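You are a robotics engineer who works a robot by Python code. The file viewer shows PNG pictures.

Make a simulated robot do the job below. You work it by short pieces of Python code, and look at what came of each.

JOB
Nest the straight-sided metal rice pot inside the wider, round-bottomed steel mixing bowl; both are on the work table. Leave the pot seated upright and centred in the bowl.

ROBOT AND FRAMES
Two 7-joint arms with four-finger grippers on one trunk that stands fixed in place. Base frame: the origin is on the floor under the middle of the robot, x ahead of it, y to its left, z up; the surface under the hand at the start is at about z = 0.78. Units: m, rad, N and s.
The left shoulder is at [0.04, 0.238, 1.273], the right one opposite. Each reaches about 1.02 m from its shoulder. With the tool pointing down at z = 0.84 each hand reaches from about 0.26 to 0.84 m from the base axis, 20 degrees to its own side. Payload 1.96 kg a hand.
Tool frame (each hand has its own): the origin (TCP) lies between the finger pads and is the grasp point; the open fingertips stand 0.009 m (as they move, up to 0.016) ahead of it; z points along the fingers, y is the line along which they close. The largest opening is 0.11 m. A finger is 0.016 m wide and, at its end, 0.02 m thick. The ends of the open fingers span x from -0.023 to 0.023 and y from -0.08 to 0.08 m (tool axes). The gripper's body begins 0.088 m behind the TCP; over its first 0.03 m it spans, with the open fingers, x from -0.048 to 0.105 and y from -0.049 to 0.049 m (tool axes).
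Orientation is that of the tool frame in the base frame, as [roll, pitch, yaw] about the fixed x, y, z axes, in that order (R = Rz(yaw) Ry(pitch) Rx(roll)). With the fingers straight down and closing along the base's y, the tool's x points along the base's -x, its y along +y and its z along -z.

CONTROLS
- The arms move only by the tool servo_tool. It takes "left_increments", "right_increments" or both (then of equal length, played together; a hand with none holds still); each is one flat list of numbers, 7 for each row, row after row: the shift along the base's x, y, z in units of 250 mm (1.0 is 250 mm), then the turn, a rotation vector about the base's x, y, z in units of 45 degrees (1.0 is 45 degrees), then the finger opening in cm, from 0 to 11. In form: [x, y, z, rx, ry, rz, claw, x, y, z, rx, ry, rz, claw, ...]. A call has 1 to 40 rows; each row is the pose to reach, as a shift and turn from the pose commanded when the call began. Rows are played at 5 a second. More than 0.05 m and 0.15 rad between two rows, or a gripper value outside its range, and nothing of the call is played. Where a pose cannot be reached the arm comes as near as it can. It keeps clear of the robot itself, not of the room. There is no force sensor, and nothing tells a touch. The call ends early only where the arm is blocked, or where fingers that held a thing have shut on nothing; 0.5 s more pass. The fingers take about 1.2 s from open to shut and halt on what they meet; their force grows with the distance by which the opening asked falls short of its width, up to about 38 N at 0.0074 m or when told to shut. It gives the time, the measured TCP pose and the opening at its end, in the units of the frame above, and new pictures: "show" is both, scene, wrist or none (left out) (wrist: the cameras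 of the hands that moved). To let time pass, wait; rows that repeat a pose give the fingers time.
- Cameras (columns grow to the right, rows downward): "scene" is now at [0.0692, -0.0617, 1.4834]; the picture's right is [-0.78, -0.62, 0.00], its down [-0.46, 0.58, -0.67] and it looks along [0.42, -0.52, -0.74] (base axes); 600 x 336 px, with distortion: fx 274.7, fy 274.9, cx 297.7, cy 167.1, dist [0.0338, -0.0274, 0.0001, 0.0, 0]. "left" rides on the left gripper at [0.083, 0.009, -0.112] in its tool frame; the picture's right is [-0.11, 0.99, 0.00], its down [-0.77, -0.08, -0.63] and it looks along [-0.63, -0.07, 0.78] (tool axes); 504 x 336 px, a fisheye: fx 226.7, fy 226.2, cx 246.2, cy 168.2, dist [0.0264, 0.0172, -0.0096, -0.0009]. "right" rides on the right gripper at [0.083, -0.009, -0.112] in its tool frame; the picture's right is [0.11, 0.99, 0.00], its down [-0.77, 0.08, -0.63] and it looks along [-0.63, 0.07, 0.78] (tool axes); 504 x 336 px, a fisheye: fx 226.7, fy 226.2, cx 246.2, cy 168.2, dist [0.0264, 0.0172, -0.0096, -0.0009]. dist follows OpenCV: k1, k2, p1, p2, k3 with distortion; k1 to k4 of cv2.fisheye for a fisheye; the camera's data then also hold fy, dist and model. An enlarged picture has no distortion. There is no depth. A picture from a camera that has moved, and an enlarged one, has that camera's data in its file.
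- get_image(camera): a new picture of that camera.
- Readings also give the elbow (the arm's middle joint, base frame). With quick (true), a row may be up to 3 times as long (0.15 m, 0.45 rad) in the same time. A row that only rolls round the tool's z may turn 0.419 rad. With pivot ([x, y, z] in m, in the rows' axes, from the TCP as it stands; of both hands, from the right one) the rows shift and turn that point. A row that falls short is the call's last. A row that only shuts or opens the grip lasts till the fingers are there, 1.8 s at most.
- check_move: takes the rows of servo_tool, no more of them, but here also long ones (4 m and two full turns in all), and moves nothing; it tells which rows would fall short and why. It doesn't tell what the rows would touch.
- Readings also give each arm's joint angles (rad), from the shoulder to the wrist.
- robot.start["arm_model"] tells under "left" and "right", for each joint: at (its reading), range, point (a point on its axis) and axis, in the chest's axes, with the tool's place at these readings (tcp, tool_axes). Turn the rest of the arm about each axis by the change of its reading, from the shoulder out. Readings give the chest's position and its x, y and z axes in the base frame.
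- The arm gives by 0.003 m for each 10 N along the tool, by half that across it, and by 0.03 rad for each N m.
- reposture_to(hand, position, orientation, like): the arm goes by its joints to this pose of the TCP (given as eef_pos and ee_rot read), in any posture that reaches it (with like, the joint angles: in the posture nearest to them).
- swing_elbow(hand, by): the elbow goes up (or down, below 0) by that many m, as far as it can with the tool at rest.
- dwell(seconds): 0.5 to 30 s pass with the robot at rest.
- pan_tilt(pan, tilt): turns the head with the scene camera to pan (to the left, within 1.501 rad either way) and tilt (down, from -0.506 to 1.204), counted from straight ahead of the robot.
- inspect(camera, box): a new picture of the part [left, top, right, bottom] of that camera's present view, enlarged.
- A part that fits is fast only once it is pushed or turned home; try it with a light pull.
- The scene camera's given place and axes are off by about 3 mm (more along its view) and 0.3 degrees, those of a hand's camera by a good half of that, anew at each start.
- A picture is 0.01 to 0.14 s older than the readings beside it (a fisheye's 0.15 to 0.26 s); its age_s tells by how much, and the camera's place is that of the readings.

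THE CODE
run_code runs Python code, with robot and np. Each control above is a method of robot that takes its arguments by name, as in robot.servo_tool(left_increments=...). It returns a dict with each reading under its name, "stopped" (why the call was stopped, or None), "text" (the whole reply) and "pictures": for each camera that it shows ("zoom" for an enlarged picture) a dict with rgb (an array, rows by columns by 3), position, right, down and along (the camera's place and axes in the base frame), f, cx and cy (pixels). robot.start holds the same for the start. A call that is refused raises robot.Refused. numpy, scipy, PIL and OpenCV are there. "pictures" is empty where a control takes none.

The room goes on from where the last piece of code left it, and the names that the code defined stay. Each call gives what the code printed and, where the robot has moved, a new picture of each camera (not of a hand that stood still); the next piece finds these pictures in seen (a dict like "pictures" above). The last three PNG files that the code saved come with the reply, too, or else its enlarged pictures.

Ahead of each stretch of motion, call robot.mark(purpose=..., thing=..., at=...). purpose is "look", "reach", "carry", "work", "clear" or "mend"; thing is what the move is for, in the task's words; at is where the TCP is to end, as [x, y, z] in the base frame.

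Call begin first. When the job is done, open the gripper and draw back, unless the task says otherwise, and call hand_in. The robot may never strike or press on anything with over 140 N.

Request:
begin()

```text
The code runs in /workdir/runs/start0.
clock: 0.0
left_eef_pos: [0.4402, -0.0776, 1.1706]
left_ee_rot: [-3.141, 0.0, 2.634]
left_width: 0.1097
left_joint angles: [2.016, 0.129, -1.731, 1.874, -1.653, 1.618, -2.466]
left_elbow: [0.4426, 0.2631, 1.4609]
right_eef_pos: [0.482, -0.5477, 1.2212]
right_ee_rot: [-3.141, 0.0, 2.631]
right_width: 0.1102
right_joint angles: [1.67, -0.101, 1.218, 1.723, 0.454, 2.463, 1.028]
right_elbow: [0.4805, -0.2231, 1.3289]
chest position: [-0.0009, -0.0002, 1.2731]
chest axes: [[1.0, 0.0, 0.0], [0.0, 1.0, 0.0], [0.0, 0.0, 1.0]]
head pan, tilt: [-0.897, 0.834]
at 0 s; pictures: scene, right, left
```

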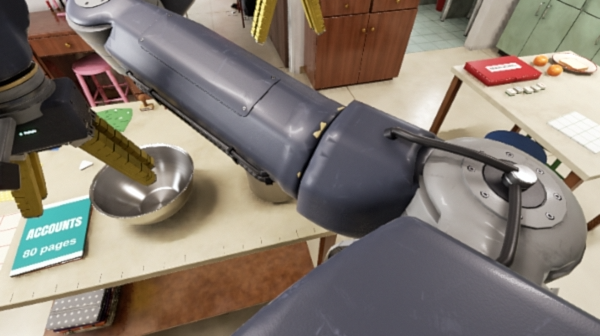

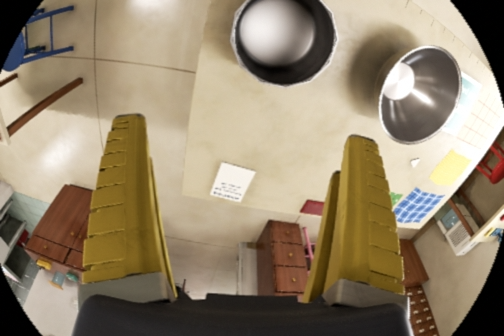

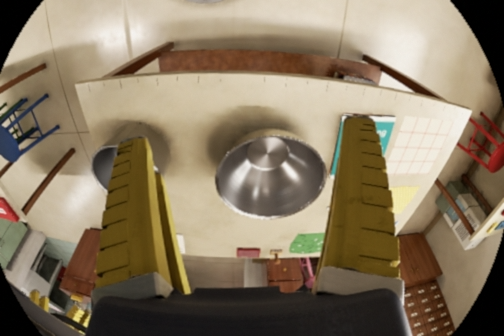

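```python
import cv2, json
from PIL import Image
print(robot.start.keys())
print(robot.start['text'])
for k,p in robot.start['pictures'].items():
    print(k,{a:(b if a!='rgb' else b.shape) for a,b in p.items()})
print(robot.start['arm_model'])
for k,p in robot.start['pictures'].items():
    Image.fromarray(p['rgb']).resize((p['rgb'].shape[1]*3,p['rgb'].shape[0]*3),Image.LANCZOS).save(f's_{k}.png')
```

```text
dict_keys(['stopped', 'text', 'clock', 'left_eef_pos', 'left_ee_rot', 'left_width', 'left_joint angles', 'left_elbow', 'right_eef_pos', 'right_ee_rot', 'right_width', 'right_joint angles', 'right_elbow', 'chest position', 'chest axes', 'head pan, tilt', 'pictures', 'arm_model'])
clock: 0.0
left_eef_pos: [0.4402, -0.0776, 1.1706]
left_ee_rot: [-3.141, 0.0, 2.634]
left_width: 0.1097
left_joint angles: [2.016, 0.129, -1.731, 1.874, -1.653, 1.618, -2.466]
left_elbow: [0.4426, 0.2631, 1.4609]
right_eef_pos: [0.482, -0.5477, 1.2212]
right_ee_rot: [-3.141, 0.0, 2.631]
right_width: 0.1102
right_joint angles: [1.67, -0.101, 1.218, 1.723, 0.454, 2.463, 1.028]
right_elbow: [0.4805, -0.2231, 1.3289]
chest position: [-0.0009, -0.0002, 1.2731]
chest axes: [[1.0, 0.0, 0.0], [0.0, 1.0, 0.0], [0.0, 0.0, 1.0]]
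head pan, tilt: [-0.897, 0.834]
scene {'position': array([ 0.0692, -0.0617,  1.4834]), 'right': array([-0.7816, -0.6238,  0.    ]), 'down': array([-0.4624,  0.5794, -0.6712]), 'along': array([ 0.4187, -0.5246, -0.7413]), 'f': 274.7, 'cx': 297.7, 'cy': 167.1, 'fy': 274.9, 'dist': array([ 0.0338, -0.0274,  0.0001,  0.    ,  0.    ]), 'model': 'radial', 'age_s': 0.033, 'rgb': (336, 600, 3)}
right {'position': array([ 0.406 , -0.5169,  1.333 ]), 'right': array([ 0.3915,  0.9202, -0.0018]), 'down': array([ 0.7151, -0.303 ,  0.6299]), 'along': array([ 0.5791, -0.2478, -0.7767]), 'f': 226.7, 'cx': 246.2, 'cy': 168.2, 'fy': 226.2, 'dist': array([ 0.0264,  0.0172, -0.0096, -0.0009]), 'model': 'fisheye', 'age_s': 0.222, 'rgb': (336, 504, 3)}
left {'position': array([ 0.3721, -0.0294,  1.2824]), 'right': array([ 5.763e-01,  8.173e-01, -5.000e-04]), 'down': array([ 0.6348, -0.4471,  0.6302]), 'along': array([ 0.5148, -0.3635, -0.7765]), 'f': 226.7, 'cx': 246.2, 'cy': 168.2, 'fy': 226.2, 'dist': array([ 0.0264,  0.0172, -0.0096, -0.0009]), 'model': 'fisheye', 'age_s': 0.2, 'rgb': (336, 504, 3)}
{'left': {'at': [2.0162, 0.12863, -1.73137, 1.87501, -1.6537, 1.61844, -2.46598], 'range': [[-1.15192, 2.96706], [-0.40143, 2.56563], [-2.56563, 2.56563], [0.03491, 2.51327], [-2.86234, 2.86234], [-2.86234, 2.86234], [-3.00197, 3.00197]], 'point': [[0.04, 0.1611, 0.0], [0.04, 0.2383, 0.0], [0.1588, 0.2553, 0.0567], [0.4421, 0.2627, 0.1861], [0.4619, 0.1501, 0.1753], [0.4401, -0.077, 0.1254], [0.4401, -0.077, 0.0704]], 'axis': [[0.0, -1.0, 0.0], [-0.4309, 0.0, 0.9024], [-0.8949, -0.1282, -0.4273], [0.4069, 0.1586, -0.8996], [0.0933, 0.9725, 0.2136], [0.8017, 0.3276, 0.5], [-0.0001, 0.0009, 1.0]], 'slides': [False, False, False, False, False, False, False], 'tcp': [0.4401, -0.0772, -0.1025], 'tool_axes':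 [[-0.8739, 0.4862, -0.0006], [0.4862, 0.8739, -0.0007], [0.0001, -0.0009, -1.0]]}, 'right': {'at': [1.67028, -0.10071, 1.21841, 1.72212, 0.45448, 2.46266, 1.02887], 'range': [[-1.15192, 2.96706], [-0.40143, 2.56563], [-2.56563, 2.56563], [0.03491, 2.51327], [-2.86234, 2.86234], [-2.86234, 2.86234], [-3.00197, 3.00197]], 'point': [[0.04, -0.1611, 0.0], [0.04, -0.2383, 0.0], [0.1714, -0.225, 0.0131], [0.4801, -0.2247, 0.0554], [0.5028, -0.3292, 0.0971], [0.4817, -0.5484, 0.1751], [0.4818, -0.5484, 0.1201]], 'axis': [[0.0, -1.0, 0.0], [0.0994, 0.0, -0.995], [0.99, 0.1005, 0.0989], [0.1278, -0.3433, -0.9305], [-0.0903, -0.9383, 0.3338], [0.4297, -0.7521, -0.4996], [0.0005, -0.0004, -1.0]], 'slides': [False, False, False, False, False, False, False], 'tcp': [0.4818, -0.5485, -0.0528], 'tool_axes': [[-0.8728, 0.488, -0.0006], [0.488, 0.8728, -0.0002], [0.0005, -0.0004, -1.0]]}}
at 0 s; pictures: s_scene.png, s_right.png, s_left.png
```

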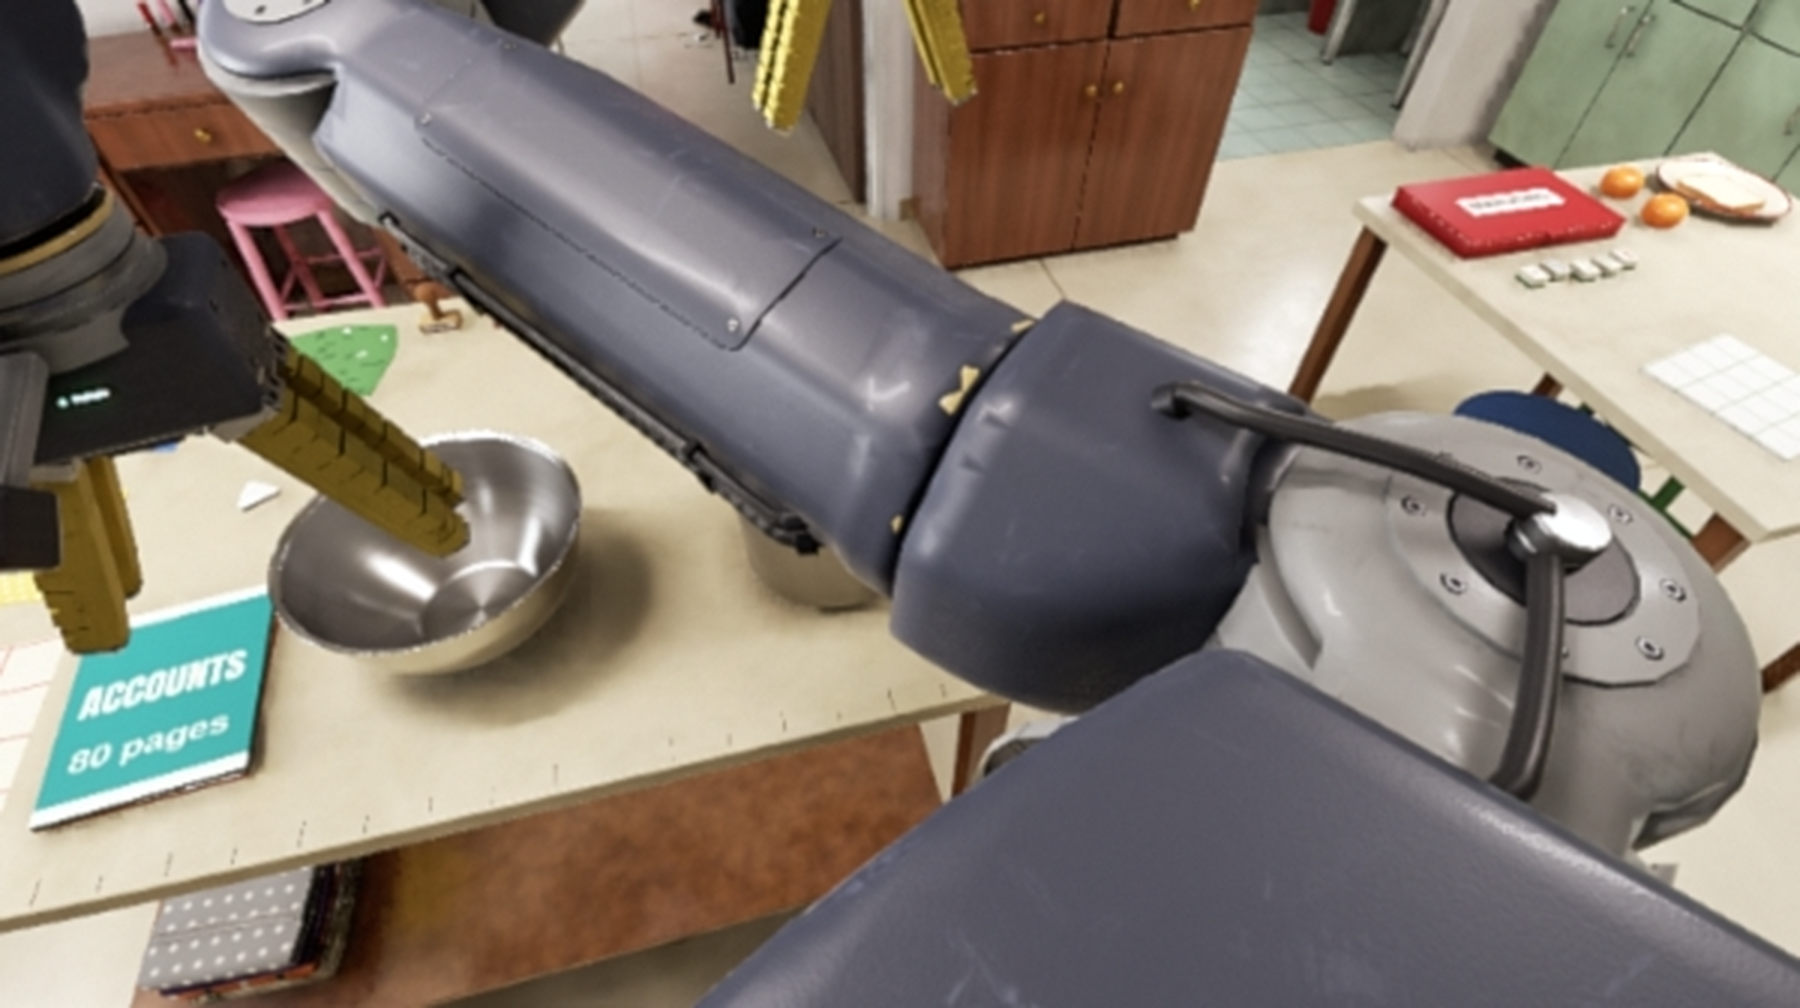

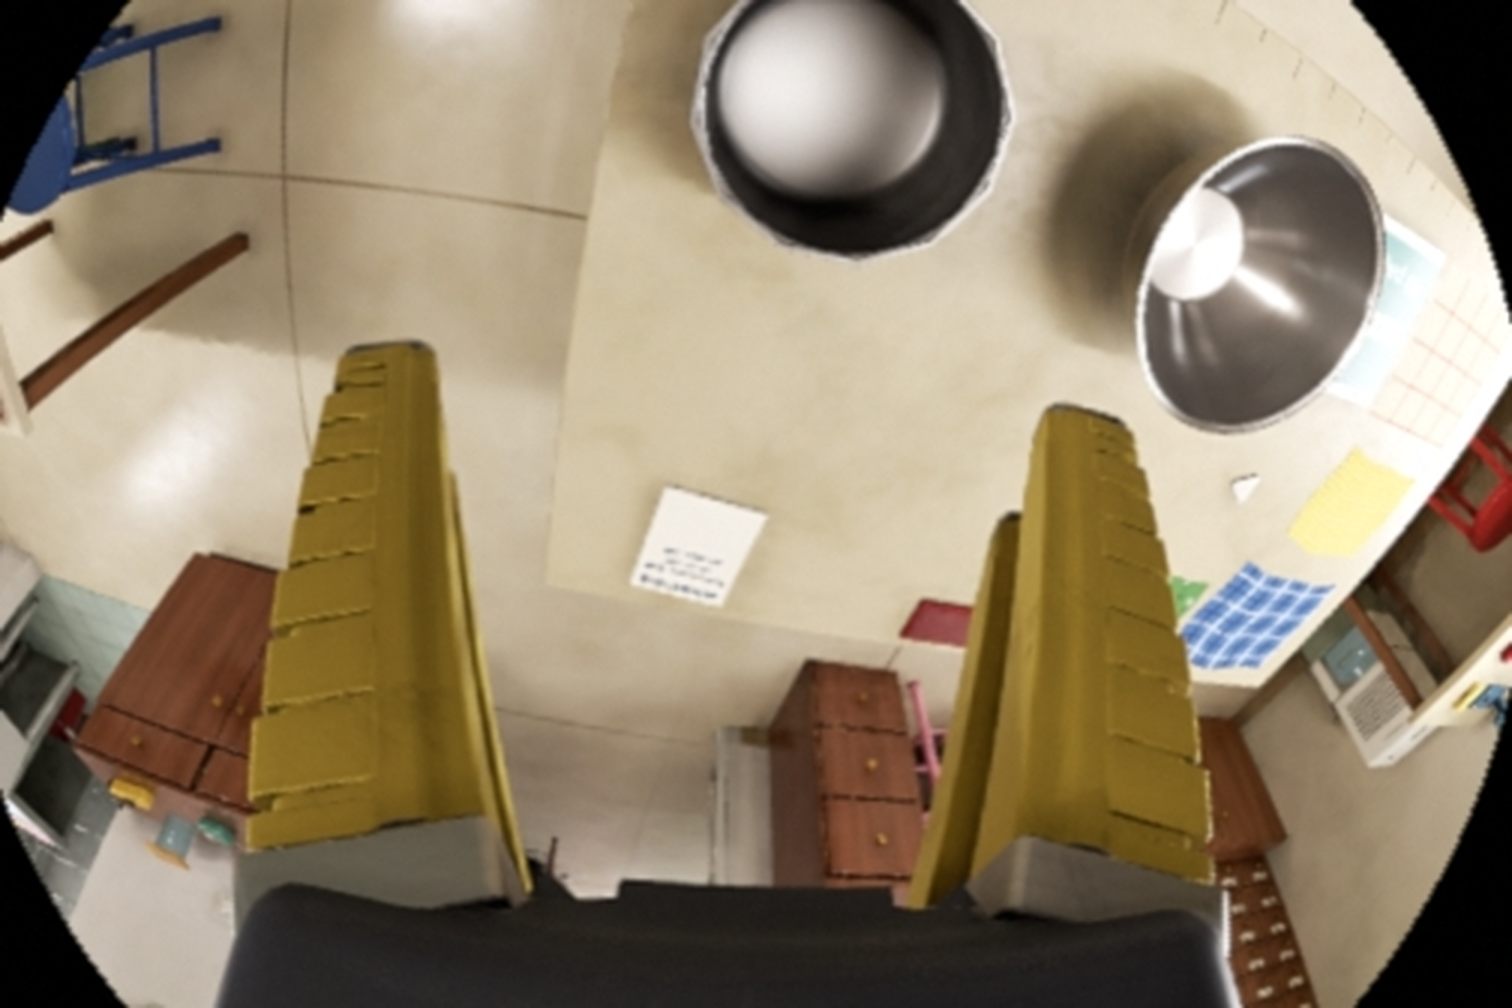

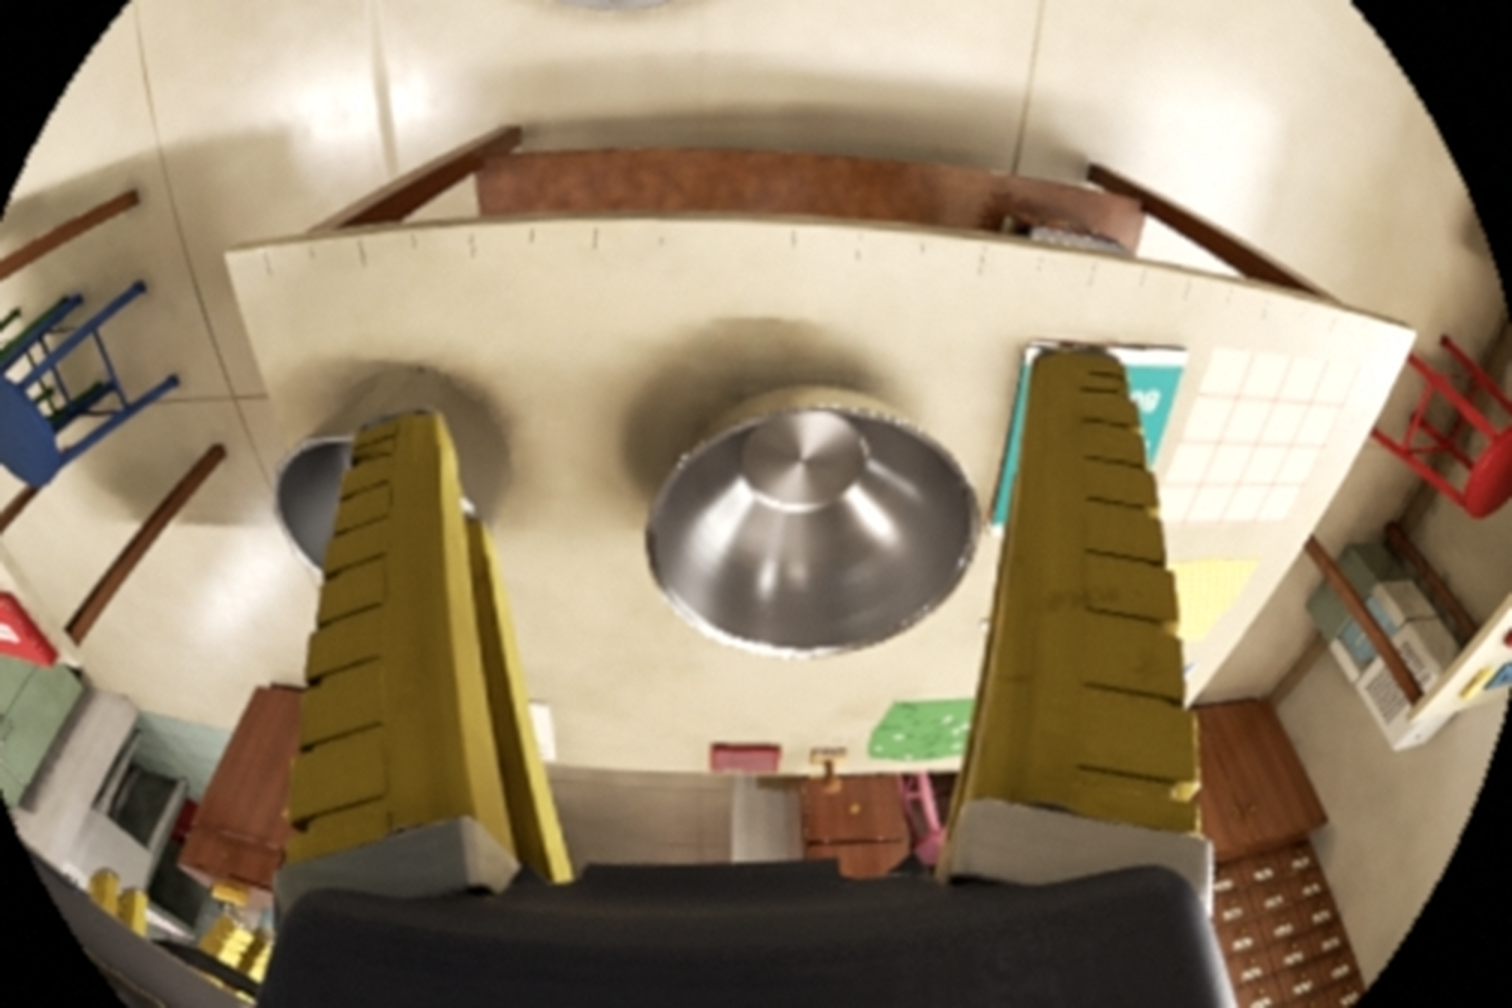

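```python
Z={}
def zoom(name,cam,box):
    r=robot.inspect(camera=cam,box=box)
    p=r['pictures']['zoom']; Z[name]=p
    print(name,{a:(b if a!='rgb' else b.shape) for a,b in p.items()})
    Image.fromarray(p['rgb']).save(name+'.png')
    return p
zoom('r_pot','right',[215,0,355,110])
zoom('r_bowl','right',[360,30,480,160])
zoom('l_bowl','left',[200,110,340,230])
```

```text
r_pot {'position': array([ 0.406 , -0.5169,  1.333 ]), 'right': array([ 0.3915,  0.9202, -0.0018]), 'down': array([ 0.7151, -0.303 ,  0.6299]), 'along': array([ 0.5791, -0.2478, -0.7767]), 'f': 629.3, 'cx': 104.8, 'cy': 644.2, 'age_s': 0.222, 'rgb': (504, 504, 3)}
r_bowl {'position': array([ 0.406 , -0.5169,  1.333 ]), 'right': array([ 0.3915,  0.9202, -0.0018]), 'down': array([ 0.7151, -0.303 ,  0.6299]), 'along': array([ 0.5791, -0.2478, -0.7767]), 'f': 239.4, 'cx': -9.6, 'cy': 513.2, 'age_s': 0.222, 'rgb': (504, 504, 3)}
l_bowl {'position': array([ 0.3721, -0.0294,  1.2824]), 'right': array([ 5.763e-01,  8.173e-01, -5.000e-04]), 'down': array([ 0.6348, -0.4471,  0.6302]), 'along': array([ 0.5148, -0.3635, -0.7765]), 'f': 765.0, 'cx': 161.4, 'cy': 244.9, 'age_s': 0.2, 'rgb': (504, 504, 3)}
at 0 s; pictures: r_pot.png, r_bowl.png, l_bowl.png
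```

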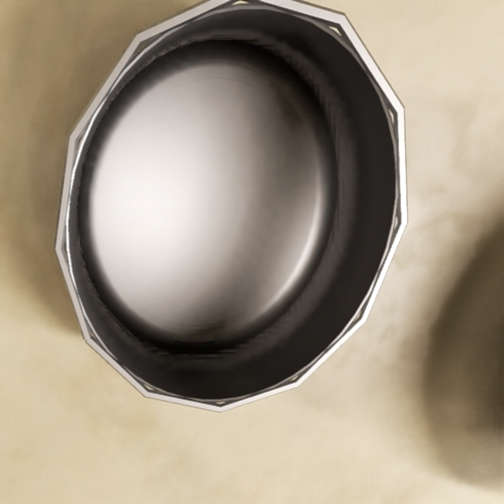

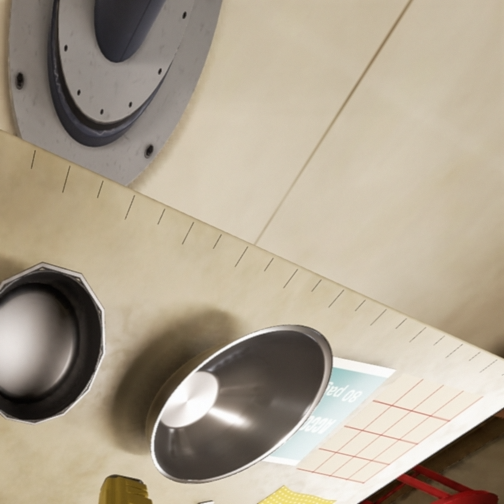

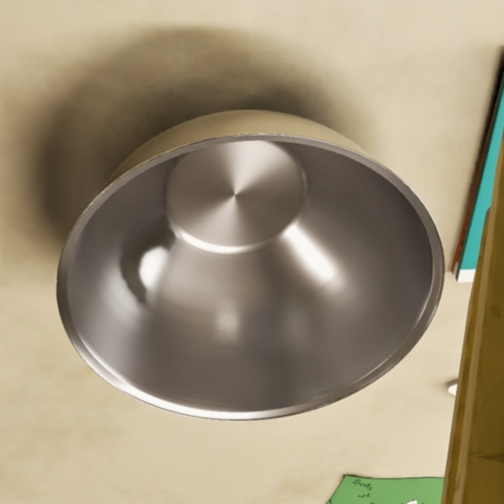

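```python
zoom('s_bowl','scene',[75,130,215,235])
zoom('s_pot','scene',[230,150,320,220])
zoom('l_pot','left',[80,105,190,215])
```

```text
s_bowl {'position': array([ 0.0692, -0.0617,  1.4834]), 'right': array([-0.7816, -0.6238,  0.    ]), 'down': array([-0.4624,  0.5794, -0.6712]), 'along': array([ 0.4187, -0.5246, -0.7413]), 'f': 872.8, 'cx': 781.0, 'cy': 117.3, 'age_s': 0.033, 'rgb': (332, 600, 3)}
s_pot {'position': array([ 0.0692, -0.0617,  1.4834]), 'right': array([-0.7816, -0.6238,  0.    ]), 'down': array([-0.4624,  0.5794, -0.6712]), 'along': array([ 0.4187, -0.5246, -0.7413]), 'f': 1305.0, 'cx': 407.4, 'cy': 80.9, 'age_s': 0.033, 'rgb': (332, 600, 3)}
l_pot {'position': array([ 0.3721, -0.0294,  1.2824]), 'right': array([ 5.763e-01,  8.173e-01, -5.000e-04]), 'down': array([ 0.6348, -0.4471,  0.6302]), 'along': array([ 0.5148, -0.3635, -0.7765]), 'f': 772.1, 'cx': 698.9, 'cy': 287.7, 'age_s': 0.2, 'rgb': (504, 504, 3)}
at 0 s; pictures: s_bowl.png, s_pot.png, l_pot.png
```

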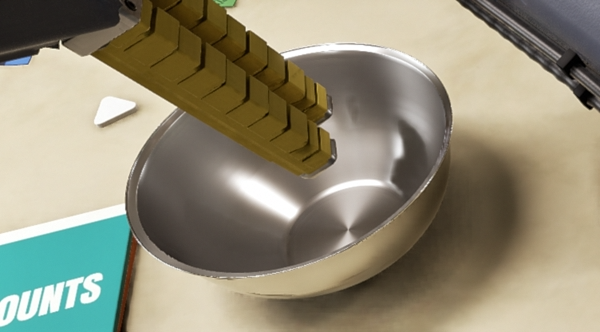

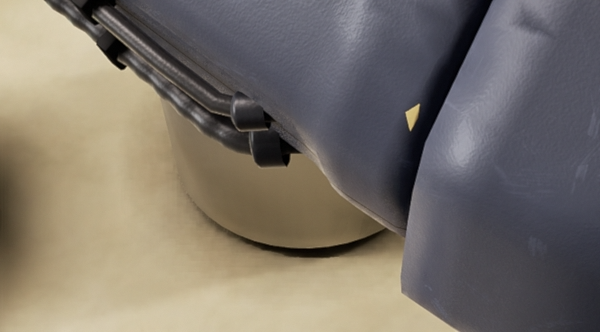

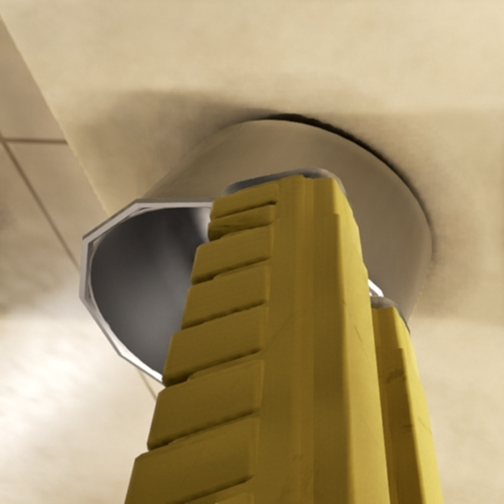

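```python
from scipy.optimize import least_squares
from scipy.spatial.transform import Rotation as Rot
def ray(p,u,v):
    if 'model' in p and p.get('dist') is not None:
        K=np.array([[p['f'],0,p['cx']],[0,p['fy'],p['cy']],[0,0,1.]])
        pt=np.array([[[u,v]]],float)
        q=(cv2.fisheye.undistortPoints(pt,K,p['dist']) if p['model']=='fisheye' else cv2.undistortPoints(pt,K,p['dist']))[0,0]
        x,y=q
    else:
        x=(u-p['cx'])/p['f']; y=(v-p['cy'])/p['f']
    d=p['right']*x+p['down']*y+p['along']
    return d/np.linalg.norm(d)
def onz(p,u,v,z):
    d=ray(p,u,v); return p['position']+d*(z-p['position'][2])/d[2]
def proj(p,P):
    P=np.atleast_2d(P)-p['position']
    c=np.stack([P@p['right'],P@p['down'],P@p['along']],1)
    if 'model' in p and p.get('dist') is not None:
        K=np.array([[p['f'],0,p['cx']],[0,p['fy'],p['cy']],[0,0,1.]])
        if p['model']=='fisheye':
            return cv2.fisheye.projectPoints(c[:,None,:],np.zeros(3),np.zeros(3),K,p['dist'])[0][:,0]
        return cv2.projectPoints(c,np.zeros(3),np.zeros(3),K,p['dist'])[0][:,0]
    return np.stack([p['cx']+p['f']*c[:,0]/c[:,2],p['cy']+p['f']*c[:,1]/c[:,2]],1)
def tri(obs):
    A=np.zeros((3,3));b=np.zeros(3)
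    for p,u,v in obs:
        d=ray(p,u,v);M=np.eye(3)-np.outer(d,d);A+=M;b+=M@p['position']
    X=np.linalg.solve(A,b)
    return X,[np.round(proj(p,X)[0]-[u,v],1) for p,u,v in obs]
def fitcirc(obs,x0):
    def res(x):
        return np.array([np.linalg.norm(onz(p,u,v,x[2])[:2]-x[:2])-x[3] for p,pts in obs for u,v in pts])
    s=least_squares(res,x0);return s.x,np.round(s.fun*1000,1)
print('bowl floor centre',tri([(Z['l_bowl'],236,194),(Z['s_bowl'],348,229),(Z['r_bowl'],186,401)]))
print('bowl rim',fitcirc([(Z['l_bowl'],[(56,282),(240,134),(444,268),(235,420),(100,377),(380,368),(360,158),(120,173)]),
  (Z['s_bowl'],[(126,205),(452,125),(345,43),(240,277),(350,246),(160,258),(160,127)]),
  (Z['r_bowl'],[(152,450),(332,358),(290,325),(190,483)])],[0.55,-0.15,0.88,0.12]))
potv=[(222,411),(302,383),(366,322),(407,222),(404,107),(346,14),(137,36),(71,133),(56,247),(84,341),(144,397)]
print('pot rim',fitcirc([(Z['r_pot'],potv),(Z['l_pot'],[(135,200),(83,237),(80,297),(119,353)])],[0.45,-0.45,0.9,0.1]))
```

```text
bowl floor centre (array([ 0.69705261, -0.1834173 ,  0.78282535]), [array([2.6, 1.2]), array([5.1, 1.1]), array([1.2, 0.5])])
bowl rim (array([ 0.69384504, -0.18350395,  0.90900109,  0.12860255]), array([  1.2,   1.4,  -2.7,  -3.2,   0.5, -10.2,  -3. ,   4. ,   6.7,
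        -3.4,   3.2,   0.2,  -3.2,   2.7,   7.1,   1.4,  -2.4,  -0.6,
         0.3]))
pot rim (array([ 0.4765447 , -0.46931611,  0.90142417,  0.1009151 ]), array([-0.8, -0.9,  0.3, -0.1,  0.6,  1.3,  0.1,  0.6, -0.1,  1.1,  0.6,
       -1.3, -0.8, -0.3, -0.2]))
at 0 s; pictures: none, as the robot has not moved
```

```python
def circ(c,r,n=180,R=None):
    t=np.linspace(0,2*np.pi,n)
    P=np.stack([r*np.cos(t),r*np.sin(t),0*t],1)
    if R is not None: P=P@R.T
    return P+np.array(c)
def overlay(p,curves,name,s=2):
    im=cv2.resize(p['rgb'],None,fx=s,fy=s,interpolation=cv2.INTER_CUBIC).copy()
    cols=[(255,0,0),(0,255,0),(0,128,255),(255,0,255),(255,255,0),(0,255,255)]
    for i,C in enumerate(curves):
        uv=(proj(p,C)+0.5)*s-0.5
        for u,v in uv:
            if abs(u)<1e4 and abs(v)<1e4: cv2.circle(im,(int(round(u)),int(round(v))),1,cols[i%6],-1)
    Image.fromarray(im).save(name+'.png')
cs=[circ([0.6938,-0.1835,0.909],0.1286),circ([0.697,-0.1834,0.7828],0.053)]
for n in ['l_bowl','s_bowl','r_bowl']: overlay(Z[n],cs,'o_'+n,3 if n=='s_bowl' else 2)
```

```text
at 0 s; pictures: o_l_bowl.png, o_s_bowl.png, o_r_bowl.png
```

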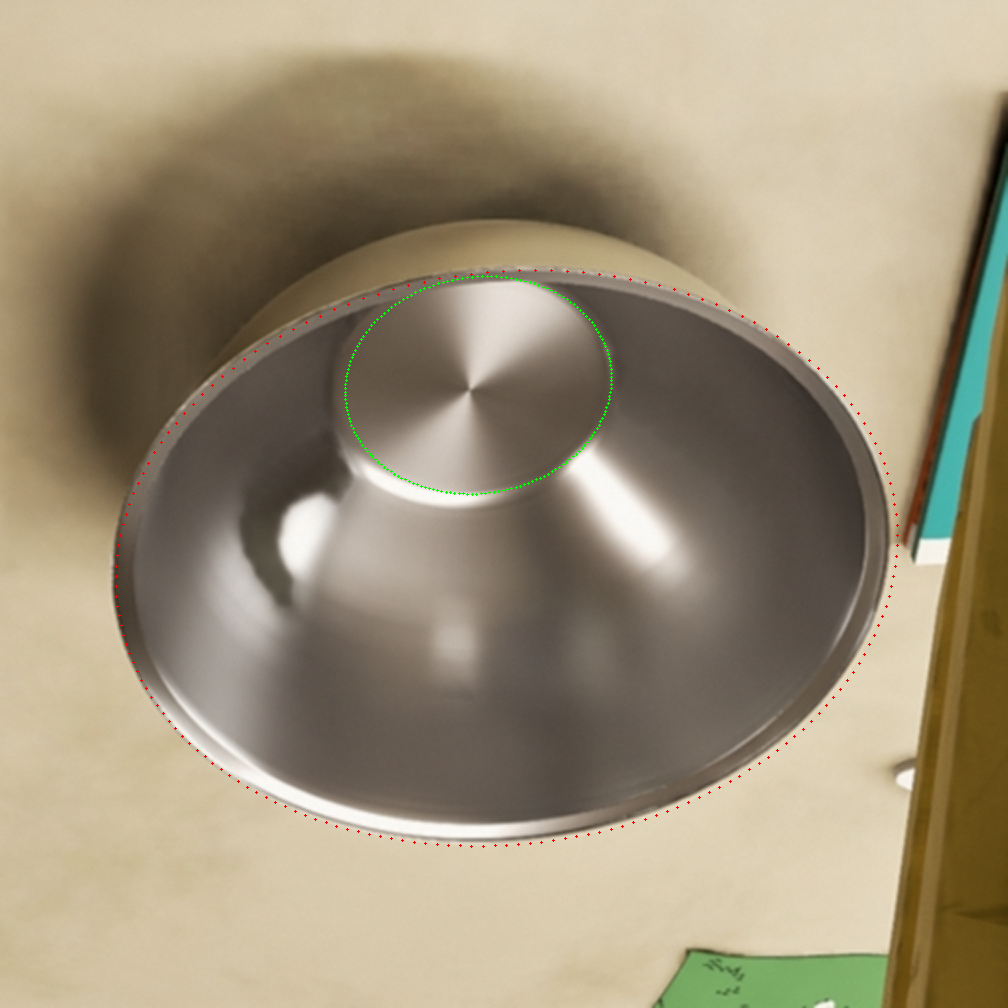

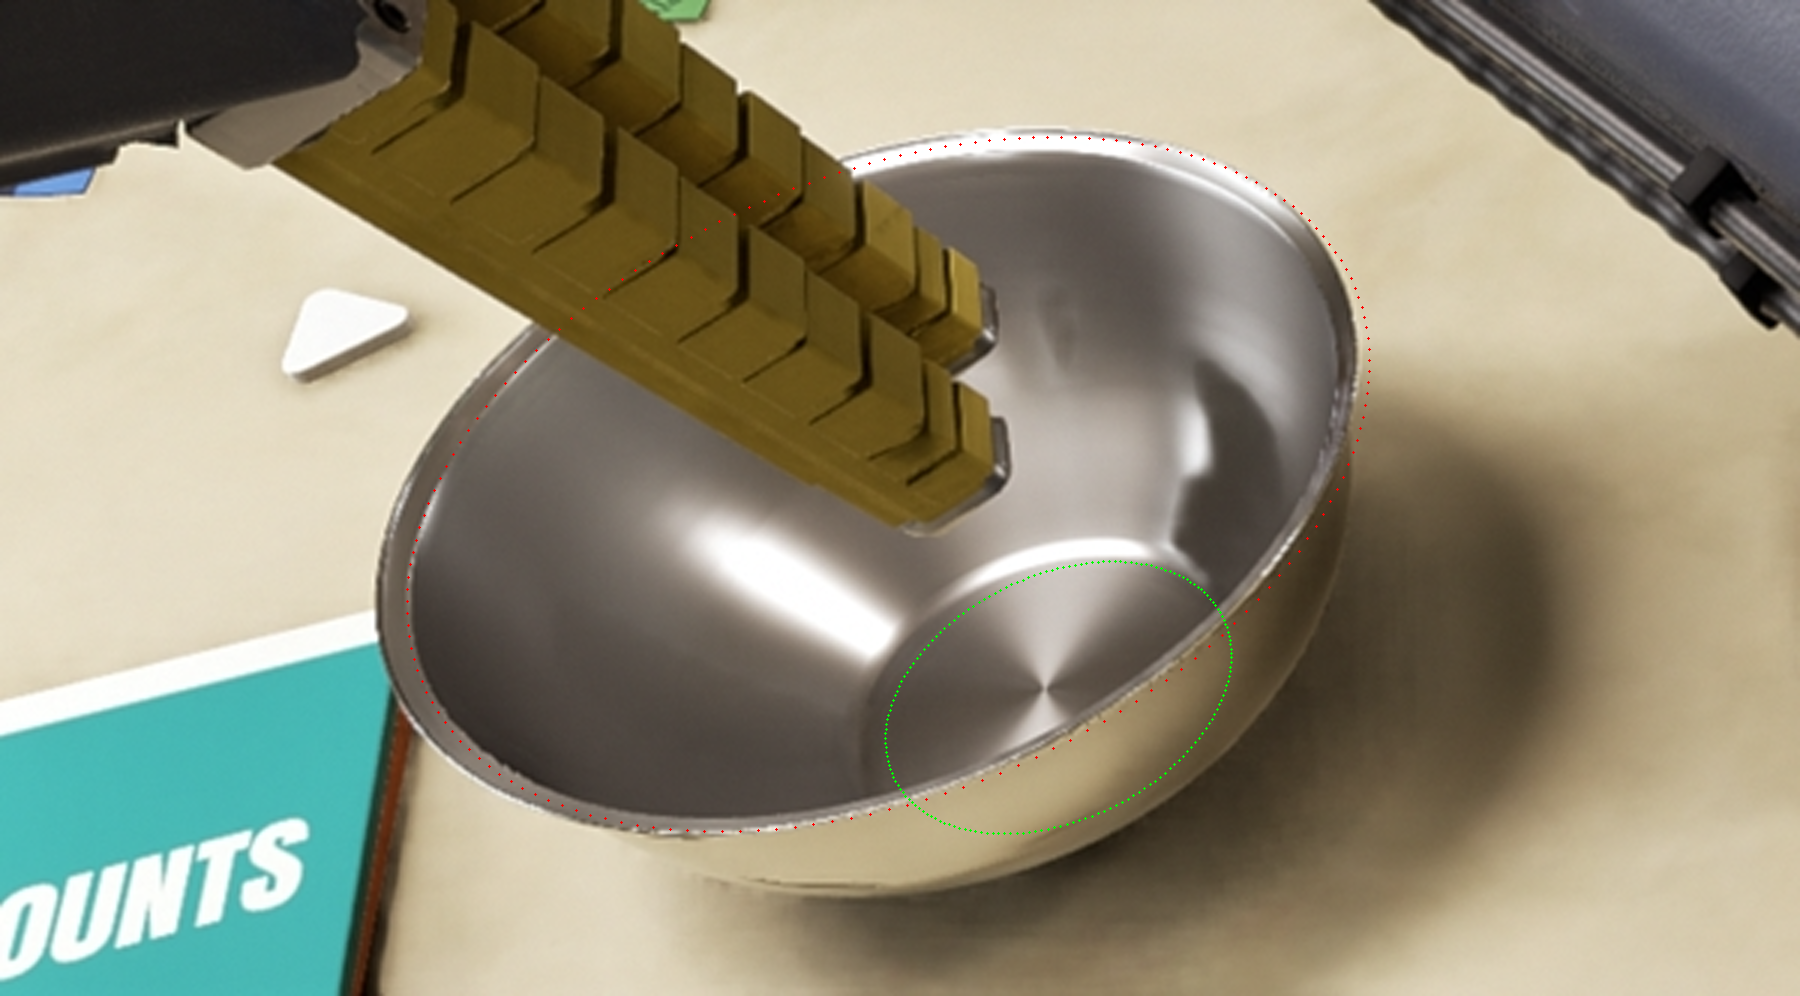

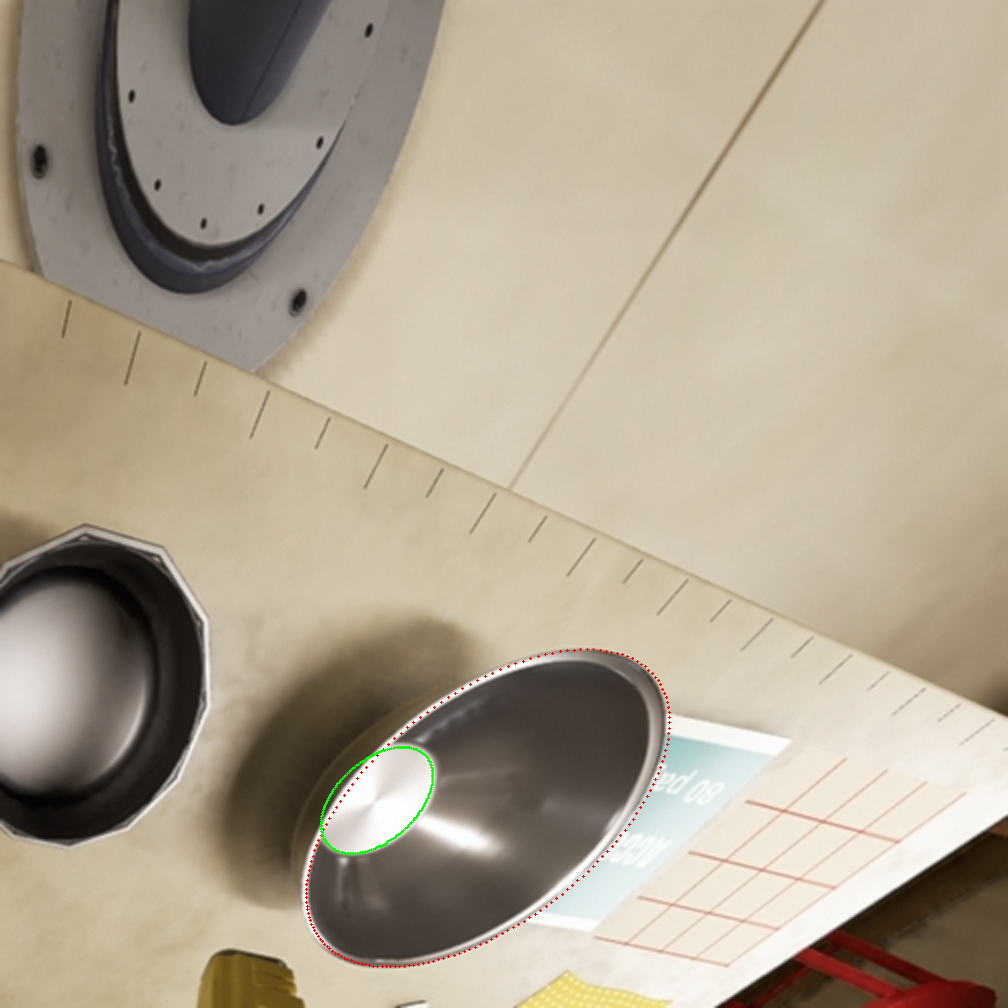

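```python
zoom('s_bowl2','scene',[120,180,200,230])
zoom('r_rim','right',[225,15,265,65])
zoom('l_rim','left',[86,138,126,190])
for n in ['s_bowl2','r_rim','l_rim']: overlay(Z[n],[],n,2)
```

```text
s_bowl2 {'position': array([ 0.0692, -0.0617,  1.4834]), 'right': array([-0.7816, -0.6238,  0.    ]), 'down': array([-0.4624,  0.5794, -0.6712]), 'along': array([ 0.4187, -0.5246, -0.7413]), 'f': 1830.1, 'cx': 1210.3, 'cy': -84.9, 'age_s': 0.033, 'rgb': (332, 600, 3)}
r_rim {'position': array([ 0.406 , -0.5169,  1.333 ]), 'right': array([ 0.3915,  0.9202, -0.0018]), 'down': array([ 0.7151, -0.303 ,  0.6299]), 'along': array([ 0.5791, -0.2478, -0.7767]), 'f': 1661.0, 'cx': 262.4, 'cy': 1313.5, 'age_s': 0.222, 'rgb': (504, 504, 3)}
l_rim {'position': array([ 0.3721, -0.0294,  1.2824]), 'right': array([ 5.763e-01,  8.173e-01, -5.000e-04]), 'down': array([ 0.6348, -0.4471,  0.6302]), 'along': array([ 0.5148, -0.3635, -0.7765]), 'f': 1845.9, 'cx': 1563.3, 'cy': 292.6, 'age_s': 0.2, 'rgb': (504, 504, 3)}
at 0 s; pictures: s_bowl2.png, r_rim.png, l_rim.png
```

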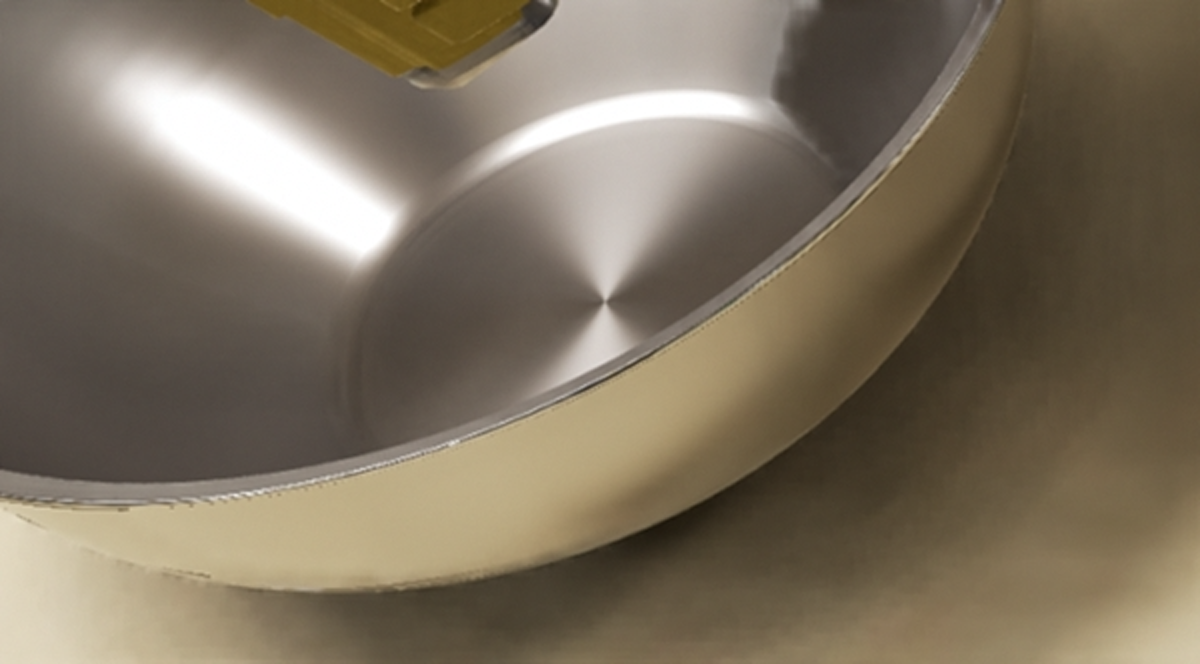

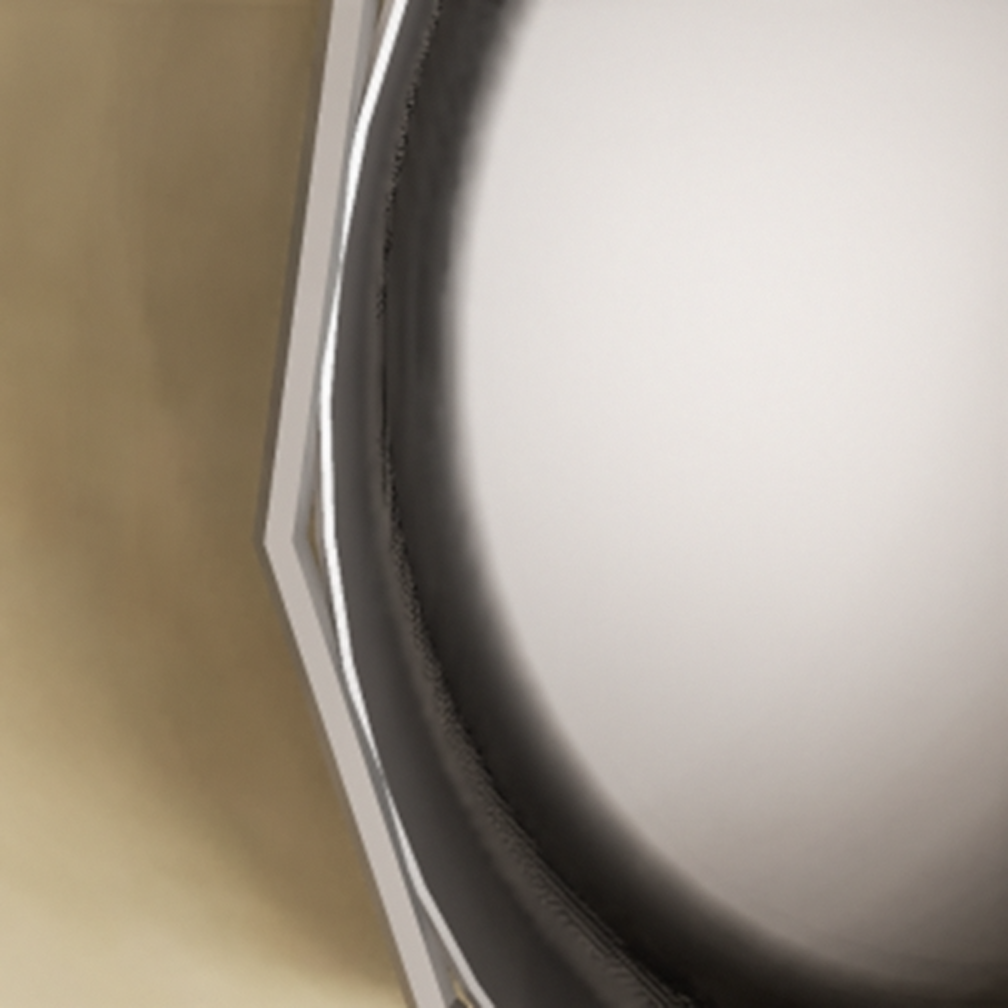

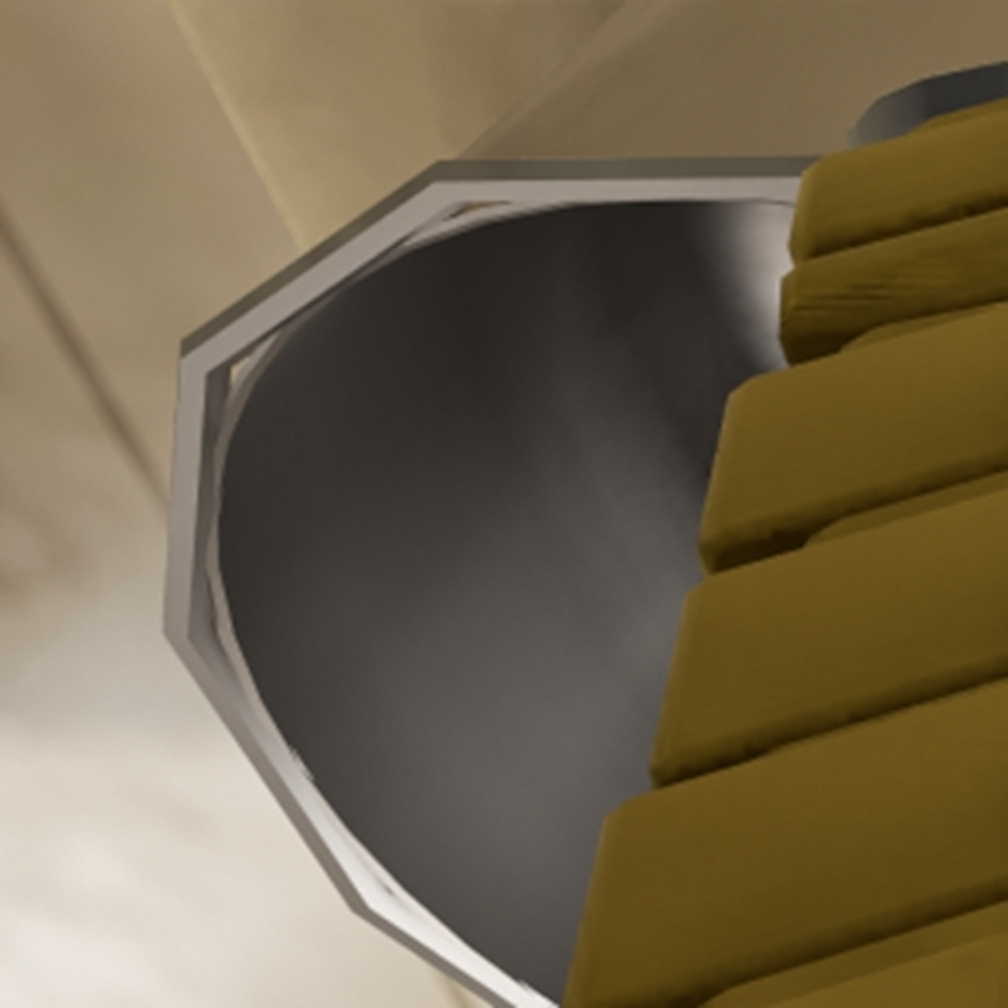

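```python
def sc(pts,s): return [((u+.5)/s-.5,(v+.5)/s-.5) for u,v in pts]
s_rim=sc([(376,600),(400,495),(470,388),(900,141),(1040,128),(1180,146),(1290,215),(1357,360),(1330,460),(1240,600),(1100,716),(900,803),(720,835),(550,815),(430,740)],3)
l_rim=sc([(113,570),(140,465),(215,372),(340,299),(500,267),(700,296),(830,385),(888,535),(850,660),(700,785),(470,840),(300,808),(160,705)],2)
r_rimb=sc([(303,900),(320,825),(400,735),(500,670),(585,650),(650,670),(666,725),(640,795),(560,885),(470,943),(385,966),(325,945)],2)
for nm,p,pts,c in [('s',Z['s_bowl'],s_rim,(348,229.3)),('l',Z['l_bowl'],l_rim,(235.7,194.2)),('r',Z['r_bowl'],r_rimb,(186,401))]:
    C=onz(p,*c,0.783)
    def res(x): return [np.linalg.norm(onz(p,u,v,x[0])[:2]-C[:2])-x[1] for u,v in pts]
    s=least_squares(res,[0.9,0.13]); print(nm,C,s.x,np.round(s.fun*1000,1))
def hull(p,pts,C,zs):
    return np.array([[np.linalg.norm(onz(p,u,v,z)[:2]-C[:2]) for u,v in pts] for z in zs])
from scipy.interpolate import splprep,splev
def dens(pts):
    t,_=splprep(np.array(pts).T,s=1); return np.array(splev(np.linspace(0,1,200),t)).T
zs=np.arange(0.78,0.91,0.01)
C=onz(Z['s_bowl2'],302,150,0.783);print(C)
h1=hull(Z['s_bowl2'],dens(sc([(20,520),(160,570),(340,593),(500,574),(650,526),(800,437),(900,345),(975,235),(1020,120)],2)),C,zs).min(1)
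C=onz(Z['l_bowl'],235.7,194.2,0.783)
h2=hull(Z['l_bowl'],dens(sc([(228,350),(290,287),(380,240),(495,219),(600,233),(680,268),(735,305)],2)),C,zs).min(1)
print(np.round(np.c_[zs,h1,h2],4))
# pot
Cp=np.array([0.4765,-0.4693])
zs=np.arange(0.775,0.82,0.005)
h1=hull(Z['s_pot'],dens([(183,185),(205,215),(245,239),(300,249),(350,243),(385,230)]),Cp,zs)
h2=hull(Z['l_pot'],dens([(228,127),(270,118),(320,127),(380,162),(420,205),(432,245)]),Cp,zs)
print(np.round(np.c_[zs,h1.min(1),h1.max(1),h2.min(1),h2.max(1)],4))
for u,v in potv:
    d=onz(Z['r_pot'],u,v,0.9014)[:2]-Cp; print(round(np.degrees(np.arctan2(d[1],d[0])),1),end=' ')
print([np.linalg.norm(onz(Z['r_rim'],u,v,0.9014)[:2]-Cp).round(4) for u,v in sc([(255,542),(322,540),(337,540),(390,540),(292,270),(345,270)],2)])
```

```text
s [ 0.70161841 -0.18086683  0.783     ] [0.90748203 0.13134352] [-0.2  0.1 -0.4  1.   0.1  0.7 -1.7  0.2 -1.3 -0.   1.1  0.3  0.4  0.2
 -0.5]
l [ 0.69475529 -0.18470924  0.783     ] [0.90418777 0.12893544] [ 0.7  0.8  0.8  0.5 -0.5 -0.5 -1.1 -1.  -0.3 -1.4  0.8  0.8  0.4]
r [ 0.69490213 -0.18586601  0.783     ] [0.90540089 0.12805162] [-0.9  1.1 -3.3 -0.2  2.1  4.9  4.4  1.2 -4.3 -3.5  0.3 -1.9]
[ 0.70172745 -0.18073923  0.783     ]
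[[0.78   0.064  0.074 ]
 [0.79   0.0722 0.0796]
 [0.8    0.0804 0.0852]
 [0.81   0.0887 0.0909]
 [0.82   0.0968 0.0965]
 [0.83   0.104  0.1021]
 [0.84   0.1097 0.1073]
 [0.85   0.1141 0.1114]
 [0.86   0.1173 0.1145]
 [0.87   0.12   0.1175]
 [0.88   0.1233 0.1208]
 [0.89   0.1272 0.1244]
 [0.9    0.1318 0.1282]]
[[0.775  0.0795 0.0934 0.0776 0.0877]
 [0.78   0.083  0.0935 0.0813 0.0886]
 [0.785  0.0865 0.0939 0.085  0.0898]
 [0.79   0.0899 0.0944 0.0886 0.0913]
 [0.795  0.0933 0.0952 0.0918 0.0943]
 [0.8    0.0959 0.0979 0.0932 0.0976]
 [0.805  0.0969 0.1011 0.0949 0.1009]
 [0.81   0.098  0.1045 0.0967 0.1044]
 [0.815  0.0993 0.1079 0.0987 0.108 ]]
-18.8 12.4 40.6 71.0 101.2 130.6 -169.2 -140.4 -110.1 -79.8 -49.9 [np.float64(0.1023), np.float64(0.0949), np.float64(0.0932), np.float64(0.0873), np.float64(0.0987), np.float64(0.0931)]
at 0 s; pictures: none, as the robot has not moved
```

```python
def pose(r,h): return np.array(r[h+'_eef_pos']),Rot.from_euler('xyz',r[h+'_ee_rot']).as_matrix()
def ontool(p,T,u,v,x):
    P,R=T; o=R.T@(p['position']-P); d=R.T@ray(p,u,v); return o+d*(x-o[0])/d[0]
TR=pose(robot.start,'right');TL=pose(robot.start,'left')
pr=robot.start['pictures']['right']
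for uv in sc([(430,347),(345,352),(475,815),(528,895),(250,848),(1050,410),(1125,425),(1015,835),(970,880),(1210,880)],3):
    print(np.round(uv),ontool(pr,TR,*uv,0.023).round(4))
zoom('s_lf','scene',[0,90,170,225]);overlay(Z['s_lf'],[],'s_lf',3)
zoom('s_rf','scene',[240,0,340,55]);overlay(Z['s_rf'],[],'s_rf',2)
zoom('l_rf','left',[20,280,100,336]);overlay(Z['l_rf'],[],'l_rf',2)
```

```text
[143. 115.] [ 0.023  -0.0642  0.0012]
[115. 117.] [ 0.023  -0.0816 -0.0022]
[158. 271.] [ 0.023  -0.028  -0.0871]
[176. 298.] [ 0.023  -0.0219 -0.0939]
[ 83. 282.] [ 0.023  -0.0488 -0.095 ]
[350. 136.] [ 0.023   0.059  -0.0002]
[375. 141.] [ 0.023   0.0772 -0.0016]
[338. 278.] [ 0.023   0.023  -0.0869]
[323. 293.] [ 0.023   0.0173 -0.0912]
[403. 293.] [ 0.023   0.0452 -0.0947]
s_lf {'position': array([ 0.0692, -0.0617,  1.4834]), 'right': array([-0.7816, -0.6238,  0.    ]), 'down': array([-0.4624,  0.5794, -0.6712]), 'along': array([ 0.4187, -0.5246, -0.7413]), 'f': 675.4, 'cx': 768.8, 'cy': 189.7, 'age_s': 0.033, 'rgb': (332, 600, 3)}
s_rf {'position': array([ 0.0692, -0.0617,  1.4834]), 'right': array([-0.7816, -0.6238,  0.    ]), 'down': array([-0.4624,  0.5794, -0.6712]), 'along': array([ 0.4187, -0.5246, -0.7413]), 'f': 1656.9, 'cx': 346.0, 'cy': 1001.1, 'age_s': 0.033, 'rgb': (332, 600, 3)}
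l_rf {'position': array([ 0.3721, -0.0294,  1.2824]), 'right': array([ 5.763e-01,  8.173e-01, -5.000e-04]), 'down': array([ 0.6348, -0.4471,  0.6302]), 'along': array([ 0.5148, -0.3635, -0.7765]), 'f': 330.8, 'cx': 709.4, 'cy': -205.7, 'age_s': 0.2, 'rgb': (504, 504, 3)}
at 0 s; pictures: s_lf.png, s_rf.png, l_rf.png
```

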